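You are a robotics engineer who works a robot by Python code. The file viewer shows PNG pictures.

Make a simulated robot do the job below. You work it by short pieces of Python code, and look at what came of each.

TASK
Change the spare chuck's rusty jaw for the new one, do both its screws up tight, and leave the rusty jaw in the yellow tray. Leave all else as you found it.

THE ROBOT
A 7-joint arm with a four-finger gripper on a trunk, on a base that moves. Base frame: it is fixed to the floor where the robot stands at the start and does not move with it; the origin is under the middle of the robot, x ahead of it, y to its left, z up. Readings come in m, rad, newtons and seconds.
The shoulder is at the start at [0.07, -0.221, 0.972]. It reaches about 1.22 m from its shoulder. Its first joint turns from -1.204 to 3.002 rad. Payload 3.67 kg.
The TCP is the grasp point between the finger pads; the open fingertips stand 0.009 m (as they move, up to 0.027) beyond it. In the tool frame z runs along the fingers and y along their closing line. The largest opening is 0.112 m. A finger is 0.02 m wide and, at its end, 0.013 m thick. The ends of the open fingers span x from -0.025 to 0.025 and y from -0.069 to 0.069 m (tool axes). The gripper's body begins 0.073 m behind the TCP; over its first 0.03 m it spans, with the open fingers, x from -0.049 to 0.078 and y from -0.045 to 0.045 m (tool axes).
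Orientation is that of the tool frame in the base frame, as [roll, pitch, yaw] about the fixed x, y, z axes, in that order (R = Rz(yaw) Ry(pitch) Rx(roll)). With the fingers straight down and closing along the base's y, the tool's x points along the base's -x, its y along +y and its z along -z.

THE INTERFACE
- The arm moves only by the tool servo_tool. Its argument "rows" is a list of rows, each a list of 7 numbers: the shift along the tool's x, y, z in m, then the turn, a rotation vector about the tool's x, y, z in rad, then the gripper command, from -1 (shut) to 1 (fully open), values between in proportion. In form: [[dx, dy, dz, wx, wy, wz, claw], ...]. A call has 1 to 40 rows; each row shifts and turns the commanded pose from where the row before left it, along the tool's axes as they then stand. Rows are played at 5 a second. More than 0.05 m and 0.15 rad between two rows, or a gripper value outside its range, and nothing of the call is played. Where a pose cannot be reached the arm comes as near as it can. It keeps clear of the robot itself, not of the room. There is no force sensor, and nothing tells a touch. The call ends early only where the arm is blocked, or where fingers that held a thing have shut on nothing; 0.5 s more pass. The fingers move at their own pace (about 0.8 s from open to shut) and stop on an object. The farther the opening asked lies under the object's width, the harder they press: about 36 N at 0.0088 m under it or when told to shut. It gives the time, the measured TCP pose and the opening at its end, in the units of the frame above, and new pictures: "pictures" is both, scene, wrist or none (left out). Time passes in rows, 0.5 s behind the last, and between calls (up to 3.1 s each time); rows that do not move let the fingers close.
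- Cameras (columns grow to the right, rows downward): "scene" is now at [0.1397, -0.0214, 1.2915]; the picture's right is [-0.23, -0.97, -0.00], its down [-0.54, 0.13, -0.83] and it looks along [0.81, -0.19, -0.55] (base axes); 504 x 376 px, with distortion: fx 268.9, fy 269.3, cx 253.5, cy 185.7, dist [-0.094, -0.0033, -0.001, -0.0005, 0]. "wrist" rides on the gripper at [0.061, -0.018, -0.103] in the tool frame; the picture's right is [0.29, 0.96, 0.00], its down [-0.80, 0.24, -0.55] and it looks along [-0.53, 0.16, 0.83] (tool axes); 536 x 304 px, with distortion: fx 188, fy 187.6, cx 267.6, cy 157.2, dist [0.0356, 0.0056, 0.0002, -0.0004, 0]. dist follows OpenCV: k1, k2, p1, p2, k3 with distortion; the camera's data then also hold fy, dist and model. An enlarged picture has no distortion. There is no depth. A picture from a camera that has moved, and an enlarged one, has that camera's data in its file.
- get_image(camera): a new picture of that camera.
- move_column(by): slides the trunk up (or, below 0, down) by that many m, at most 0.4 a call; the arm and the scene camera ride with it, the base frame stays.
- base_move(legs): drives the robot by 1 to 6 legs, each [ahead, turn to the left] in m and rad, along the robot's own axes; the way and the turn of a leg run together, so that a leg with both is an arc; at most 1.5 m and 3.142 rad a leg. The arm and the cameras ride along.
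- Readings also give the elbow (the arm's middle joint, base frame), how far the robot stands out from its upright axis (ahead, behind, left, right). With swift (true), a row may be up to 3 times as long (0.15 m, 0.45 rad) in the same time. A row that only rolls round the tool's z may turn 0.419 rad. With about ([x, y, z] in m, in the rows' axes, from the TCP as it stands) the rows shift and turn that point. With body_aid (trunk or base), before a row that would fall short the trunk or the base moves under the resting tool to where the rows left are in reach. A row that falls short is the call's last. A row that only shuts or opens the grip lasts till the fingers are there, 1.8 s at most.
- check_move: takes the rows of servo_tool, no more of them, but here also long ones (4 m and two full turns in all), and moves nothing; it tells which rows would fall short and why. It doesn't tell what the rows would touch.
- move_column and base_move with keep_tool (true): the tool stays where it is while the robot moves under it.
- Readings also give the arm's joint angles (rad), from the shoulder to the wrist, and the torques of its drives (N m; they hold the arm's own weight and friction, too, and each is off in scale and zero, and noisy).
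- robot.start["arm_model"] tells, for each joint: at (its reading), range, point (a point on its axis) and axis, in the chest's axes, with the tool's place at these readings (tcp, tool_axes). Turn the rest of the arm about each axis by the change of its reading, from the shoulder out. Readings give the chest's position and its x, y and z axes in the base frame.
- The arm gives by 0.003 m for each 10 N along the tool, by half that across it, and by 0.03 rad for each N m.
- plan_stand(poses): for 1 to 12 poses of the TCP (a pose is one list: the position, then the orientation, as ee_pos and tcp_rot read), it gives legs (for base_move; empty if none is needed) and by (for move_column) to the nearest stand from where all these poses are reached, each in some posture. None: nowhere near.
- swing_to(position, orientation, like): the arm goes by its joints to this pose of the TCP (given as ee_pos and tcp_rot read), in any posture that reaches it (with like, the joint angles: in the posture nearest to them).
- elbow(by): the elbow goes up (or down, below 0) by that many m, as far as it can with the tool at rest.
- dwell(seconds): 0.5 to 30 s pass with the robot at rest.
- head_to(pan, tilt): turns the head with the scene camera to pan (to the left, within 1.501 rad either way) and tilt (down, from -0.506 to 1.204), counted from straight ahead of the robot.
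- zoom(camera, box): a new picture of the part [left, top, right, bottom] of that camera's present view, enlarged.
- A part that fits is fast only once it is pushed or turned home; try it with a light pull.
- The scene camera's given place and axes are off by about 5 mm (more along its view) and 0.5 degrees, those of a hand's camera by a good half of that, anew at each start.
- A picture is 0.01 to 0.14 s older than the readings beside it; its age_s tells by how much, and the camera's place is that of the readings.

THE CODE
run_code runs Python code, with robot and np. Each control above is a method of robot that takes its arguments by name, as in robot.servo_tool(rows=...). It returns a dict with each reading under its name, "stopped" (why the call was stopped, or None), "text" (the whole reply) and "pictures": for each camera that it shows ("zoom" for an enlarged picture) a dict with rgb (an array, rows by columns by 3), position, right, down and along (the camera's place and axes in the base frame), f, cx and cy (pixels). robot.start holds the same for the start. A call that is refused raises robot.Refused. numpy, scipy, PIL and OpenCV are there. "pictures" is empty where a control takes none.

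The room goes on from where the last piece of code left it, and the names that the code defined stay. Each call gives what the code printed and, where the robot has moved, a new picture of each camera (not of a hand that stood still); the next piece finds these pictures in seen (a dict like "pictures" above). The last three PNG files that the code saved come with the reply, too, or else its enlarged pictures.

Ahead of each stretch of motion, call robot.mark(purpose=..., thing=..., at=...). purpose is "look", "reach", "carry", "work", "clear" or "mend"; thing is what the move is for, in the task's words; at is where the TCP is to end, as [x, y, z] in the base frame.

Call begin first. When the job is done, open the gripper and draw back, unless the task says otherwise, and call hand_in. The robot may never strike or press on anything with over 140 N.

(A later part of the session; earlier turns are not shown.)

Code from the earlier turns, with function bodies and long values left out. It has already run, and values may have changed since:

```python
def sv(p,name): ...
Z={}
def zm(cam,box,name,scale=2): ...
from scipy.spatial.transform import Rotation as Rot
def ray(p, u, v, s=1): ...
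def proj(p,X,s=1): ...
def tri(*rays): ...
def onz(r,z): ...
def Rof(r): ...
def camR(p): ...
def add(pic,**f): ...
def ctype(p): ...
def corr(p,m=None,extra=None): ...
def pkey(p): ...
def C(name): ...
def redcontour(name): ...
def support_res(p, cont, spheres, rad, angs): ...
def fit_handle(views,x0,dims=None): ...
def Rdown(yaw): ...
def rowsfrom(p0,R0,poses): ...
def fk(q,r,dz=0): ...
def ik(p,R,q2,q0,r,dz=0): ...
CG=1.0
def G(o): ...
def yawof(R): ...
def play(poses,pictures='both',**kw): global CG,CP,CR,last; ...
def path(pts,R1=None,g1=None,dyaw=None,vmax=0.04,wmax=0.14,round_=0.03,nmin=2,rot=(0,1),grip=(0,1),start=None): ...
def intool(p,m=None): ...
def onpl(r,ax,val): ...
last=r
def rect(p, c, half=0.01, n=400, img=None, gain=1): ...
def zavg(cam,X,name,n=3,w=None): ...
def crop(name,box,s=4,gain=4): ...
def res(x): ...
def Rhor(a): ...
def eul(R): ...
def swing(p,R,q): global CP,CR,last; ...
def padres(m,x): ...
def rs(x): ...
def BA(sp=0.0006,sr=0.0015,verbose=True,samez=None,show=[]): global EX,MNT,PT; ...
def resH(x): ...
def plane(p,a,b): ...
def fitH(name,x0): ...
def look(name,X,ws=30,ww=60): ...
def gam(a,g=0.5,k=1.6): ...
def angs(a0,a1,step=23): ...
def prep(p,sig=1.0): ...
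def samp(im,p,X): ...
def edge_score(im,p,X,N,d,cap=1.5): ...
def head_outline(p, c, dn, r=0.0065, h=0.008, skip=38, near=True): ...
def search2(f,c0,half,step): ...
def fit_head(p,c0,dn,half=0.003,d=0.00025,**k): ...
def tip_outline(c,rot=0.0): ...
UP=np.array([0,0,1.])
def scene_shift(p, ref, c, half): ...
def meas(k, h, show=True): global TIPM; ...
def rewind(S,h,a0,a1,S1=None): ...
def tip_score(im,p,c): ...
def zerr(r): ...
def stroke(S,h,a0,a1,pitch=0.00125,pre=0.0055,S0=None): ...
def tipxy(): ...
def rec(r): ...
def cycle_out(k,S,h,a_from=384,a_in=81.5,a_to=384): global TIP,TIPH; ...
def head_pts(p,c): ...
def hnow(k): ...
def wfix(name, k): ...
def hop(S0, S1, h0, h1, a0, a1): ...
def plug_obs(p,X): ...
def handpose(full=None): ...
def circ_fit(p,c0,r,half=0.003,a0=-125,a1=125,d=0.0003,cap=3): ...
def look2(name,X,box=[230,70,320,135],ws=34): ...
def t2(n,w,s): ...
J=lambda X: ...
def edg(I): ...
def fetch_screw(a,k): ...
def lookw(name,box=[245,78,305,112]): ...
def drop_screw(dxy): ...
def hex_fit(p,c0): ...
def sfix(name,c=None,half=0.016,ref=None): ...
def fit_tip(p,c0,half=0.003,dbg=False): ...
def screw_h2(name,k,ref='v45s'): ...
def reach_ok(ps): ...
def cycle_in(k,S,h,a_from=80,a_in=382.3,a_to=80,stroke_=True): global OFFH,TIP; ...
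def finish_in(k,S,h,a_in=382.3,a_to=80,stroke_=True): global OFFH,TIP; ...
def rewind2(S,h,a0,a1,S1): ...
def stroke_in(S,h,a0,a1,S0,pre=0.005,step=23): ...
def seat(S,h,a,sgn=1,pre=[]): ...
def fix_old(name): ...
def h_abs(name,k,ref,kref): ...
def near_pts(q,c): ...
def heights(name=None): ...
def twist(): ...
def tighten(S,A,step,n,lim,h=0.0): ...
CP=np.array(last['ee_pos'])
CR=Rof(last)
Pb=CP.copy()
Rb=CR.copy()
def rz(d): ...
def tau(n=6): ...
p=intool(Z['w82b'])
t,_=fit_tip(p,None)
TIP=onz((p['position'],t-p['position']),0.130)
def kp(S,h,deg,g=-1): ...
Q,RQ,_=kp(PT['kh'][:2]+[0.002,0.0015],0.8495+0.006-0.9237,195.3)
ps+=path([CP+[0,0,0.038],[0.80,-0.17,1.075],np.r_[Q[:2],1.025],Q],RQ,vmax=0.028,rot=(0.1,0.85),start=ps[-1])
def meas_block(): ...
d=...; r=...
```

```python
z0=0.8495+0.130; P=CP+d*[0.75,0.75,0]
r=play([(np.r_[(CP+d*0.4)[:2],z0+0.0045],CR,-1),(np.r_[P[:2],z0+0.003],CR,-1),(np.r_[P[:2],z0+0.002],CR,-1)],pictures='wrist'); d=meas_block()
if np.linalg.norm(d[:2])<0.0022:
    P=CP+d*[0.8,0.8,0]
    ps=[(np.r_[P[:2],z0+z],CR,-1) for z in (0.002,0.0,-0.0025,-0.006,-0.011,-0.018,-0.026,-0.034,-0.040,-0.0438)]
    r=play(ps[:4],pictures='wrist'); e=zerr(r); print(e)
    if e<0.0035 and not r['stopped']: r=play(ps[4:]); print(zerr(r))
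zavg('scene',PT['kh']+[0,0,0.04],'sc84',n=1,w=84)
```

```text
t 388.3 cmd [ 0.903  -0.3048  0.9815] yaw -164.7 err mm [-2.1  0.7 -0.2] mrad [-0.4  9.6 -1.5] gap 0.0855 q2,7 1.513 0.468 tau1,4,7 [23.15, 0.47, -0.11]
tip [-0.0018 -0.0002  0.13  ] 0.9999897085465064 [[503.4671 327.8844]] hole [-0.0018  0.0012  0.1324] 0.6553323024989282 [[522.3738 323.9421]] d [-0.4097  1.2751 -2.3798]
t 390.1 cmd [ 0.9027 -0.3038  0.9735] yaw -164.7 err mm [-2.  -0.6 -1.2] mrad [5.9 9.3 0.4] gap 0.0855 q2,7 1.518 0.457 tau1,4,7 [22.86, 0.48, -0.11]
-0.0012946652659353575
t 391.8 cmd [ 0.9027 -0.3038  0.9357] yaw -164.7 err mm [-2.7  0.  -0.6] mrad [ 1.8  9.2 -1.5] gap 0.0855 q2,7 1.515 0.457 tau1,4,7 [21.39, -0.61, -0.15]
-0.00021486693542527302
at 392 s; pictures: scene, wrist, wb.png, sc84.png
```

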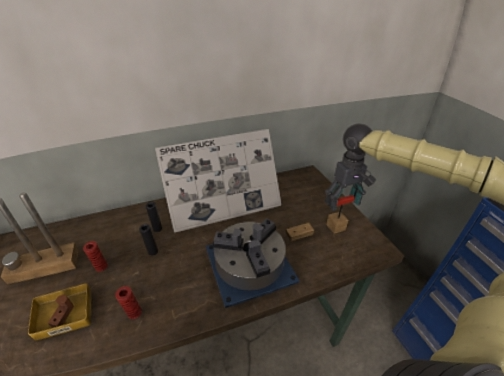

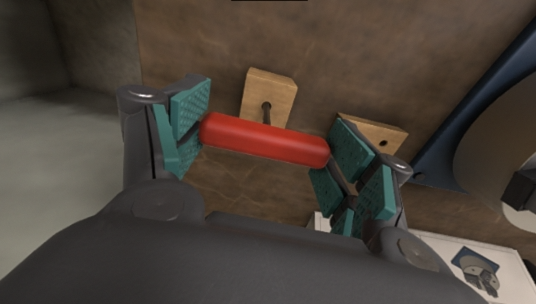

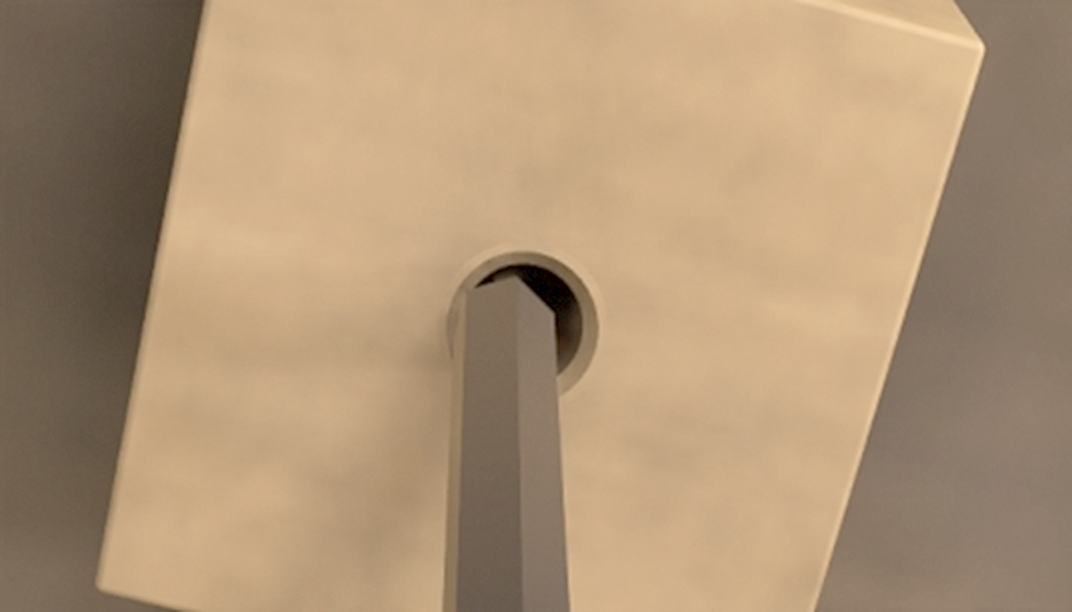

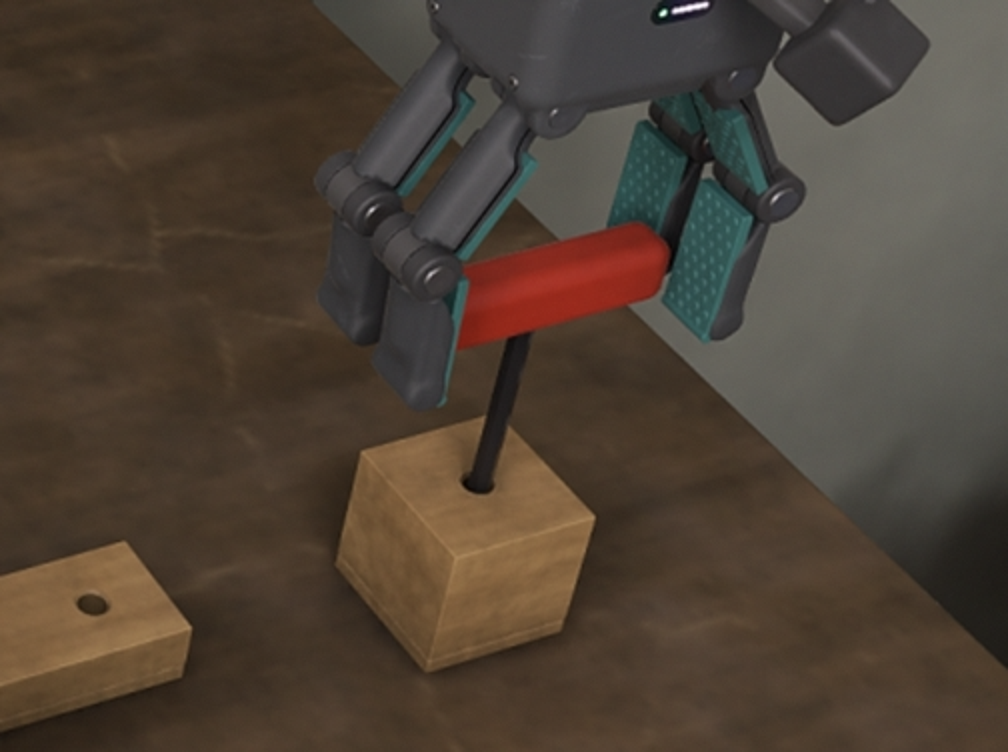

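```python
print(CP, CG)
print(last['text'] if 'text' in last else last)
ps=path([CP+np.array([0,0,0.07]),np.array([0.80,-0.38,1.08])],g1=1.0,vmax=0.03)
print(len(ps)); print(ps[0]); print(reach_ok(ps))
```

```text
[ 0.9027 -0.3038  0.9357] -1
clock: 391.8
ee_pos: [0.9, -0.3038, 0.9351]
tcp_rot: [3.136, -0.019, -2.876]
finger_gap: 0.0855
joint angles: [2.094, 1.515, 0.956, 1.808, -1.553, -1.491, 0.457]
joint torques: [21.39, -21.87, 17.56, -0.61, -0.47, -0.05, -0.15]
elbow: [0.5227, -0.5933, 1.2038]
joints allow a turn about the tool's z of: [2.443, -3.316]
trunk travel left (down, up): [-0.64, 0.2]
robot x, y, heading: [0.0879, 0.0202, 0.439]
stands out: [0.65, 0.28, 0.3, 0.815]
chest position: [0.0882, 0.0187, 1.1928]
chest axes: [[0.904, 0.4276, -0.0004], [-0.4276, 0.904, 0.0011], [0.0008, -0.0009, 1.0]]
head pan, tilt: [-0.497, 0.651]
10
(array([ 0.9027, -0.3038,  0.9424]), array([[-0.9645, -0.2639, -0.0106],
       [-0.2639,  0.9646, -0.0014],
       [ 0.0106,  0.0014, -0.9999]]), -0.9369369369369369)
True
at 392 s; pictures: scene, wrist
```

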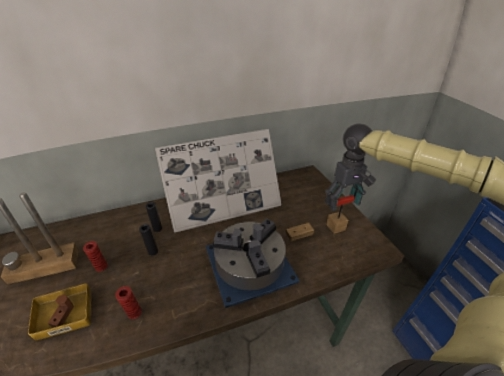

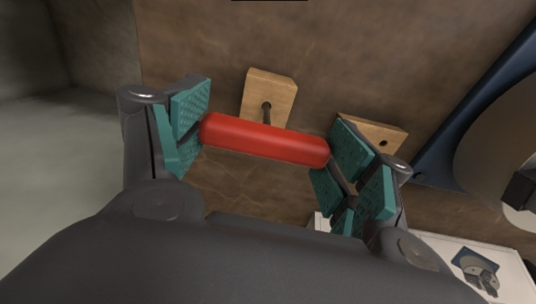

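```python
end=np.array([0.80,-0.38,1.08])
robot.mark(purpose='clear',thing='hex key',at=end.tolist())
g=G(0.108)
ps=[(CP.copy(),CR,g)]+path([CP+np.array([0,0,0.075]),end],g1=1.0,vmax=0.03,start=(CP,CR,g))
r=play(ps)
print(r['text'])
```

```text
t 395.3 cmd [ 0.8  -0.38  1.08] yaw -164.7 err mm [-0.5 -1.   1.8] mrad [-4.2  7.6  1.6] gap 0.1106 q2,7 1.751 0.442 tau1,4,7 [12.39, 0.95, -0.11]
clock: 395.3
ee_pos: [0.7995, -0.381, 1.0818]
tcp_rot: [-3.141, -0.019, -2.873]
finger_gap: 0.1106
joint angles: [2.215, 1.751, 1.251, 1.993, -1.539, -1.923, 0.442]
joint torques: [12.39, -26.32, 15.8, 0.95, -0.12, 0.2, -0.11]
elbow: [0.4276, -0.639, 1.1466]
joints allow a turn about the tool's z of: [2.443, -3.316]
trunk travel left (down, up): [-0.64, 0.2]
robot x, y, heading: [0.0879, 0.0201, 0.439]
stands out: [0.533, 0.28, 0.3, 0.822]
chest position: [0.0912, 0.0111, 1.1935]
chest axes: [[0.904, 0.4275, -0.0002], [-0.4275, 0.904, 0.0073], [0.0033, -0.0065, 1.0]]
head pan, tilt: [-0.499, 0.651]
at 395 s; pictures: scene, wrist
```

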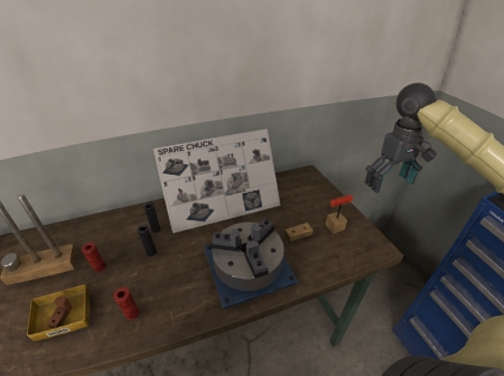

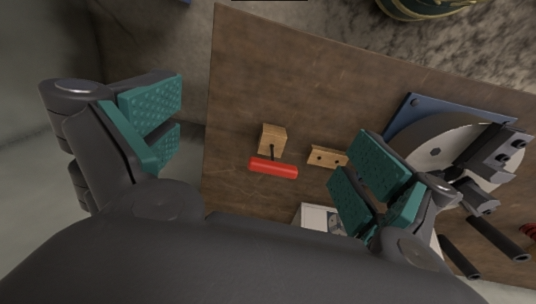

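```python
zm('scene',[195,205,315,310],'fin_chuck')
zm('scene',[0,190,180,350],'fin_tray')
zm('scene',[148,122,290,238],'fin_board')
```

```text
at 395 s; pictures: fin_chuck.png, fin_tray.png, fin_board.png
```

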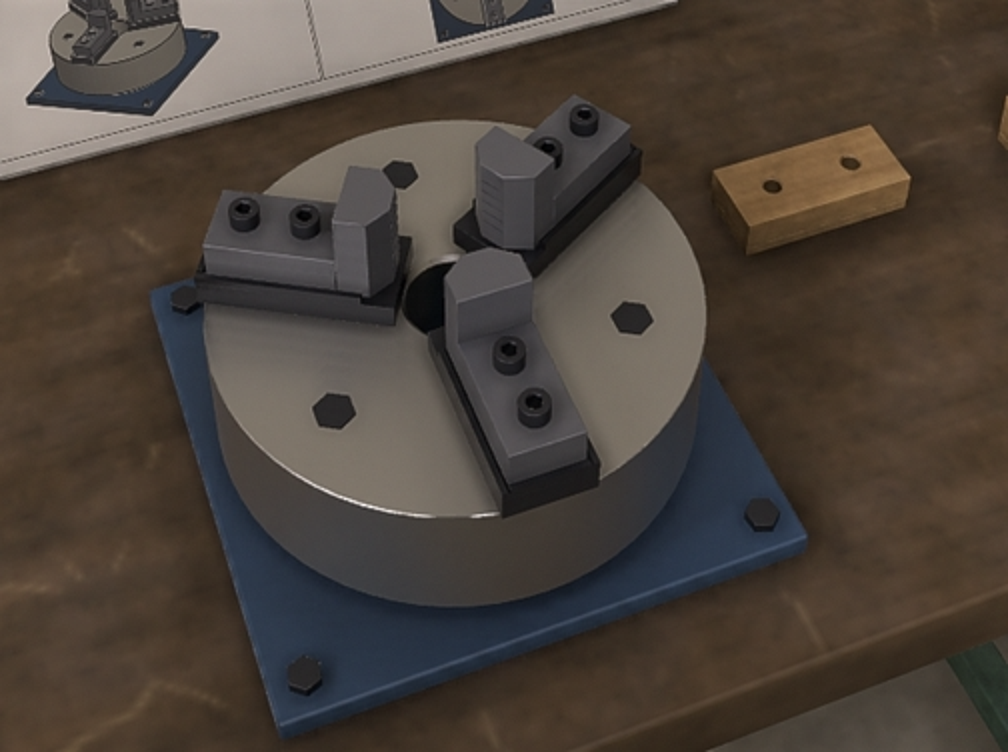

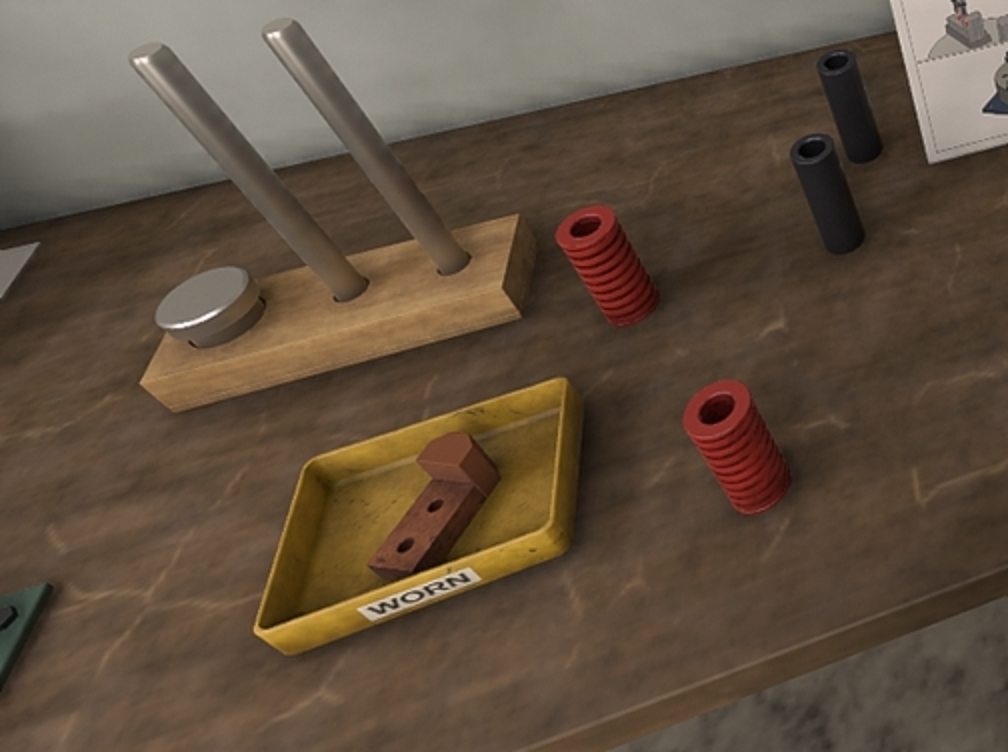

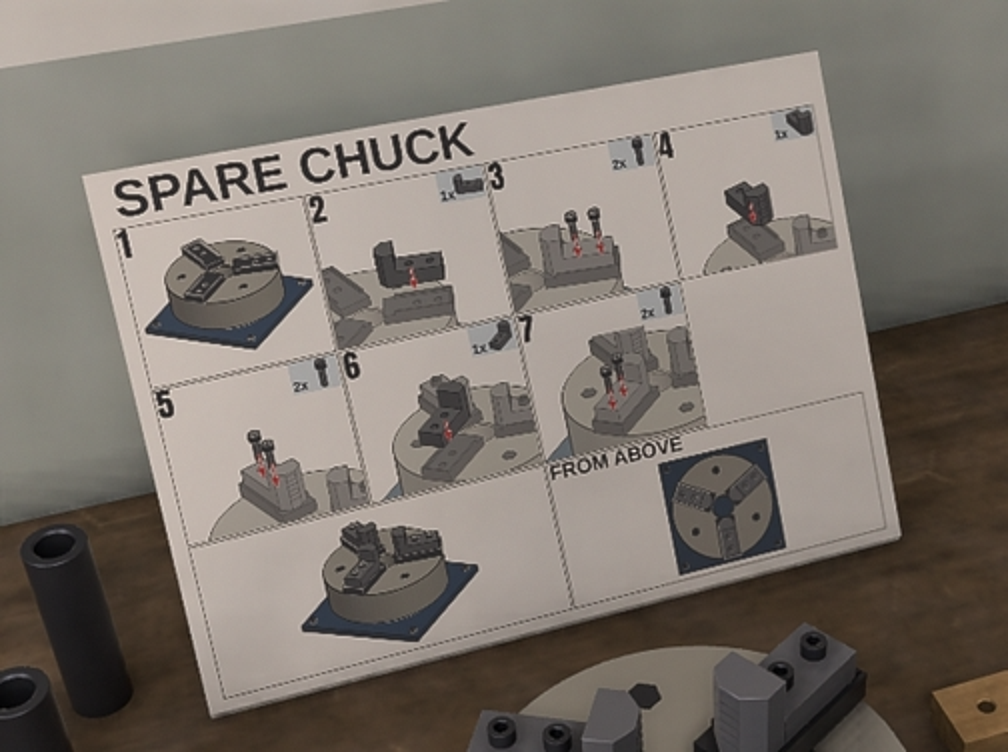

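Request:
hand_in()

```text
Handed in.
```

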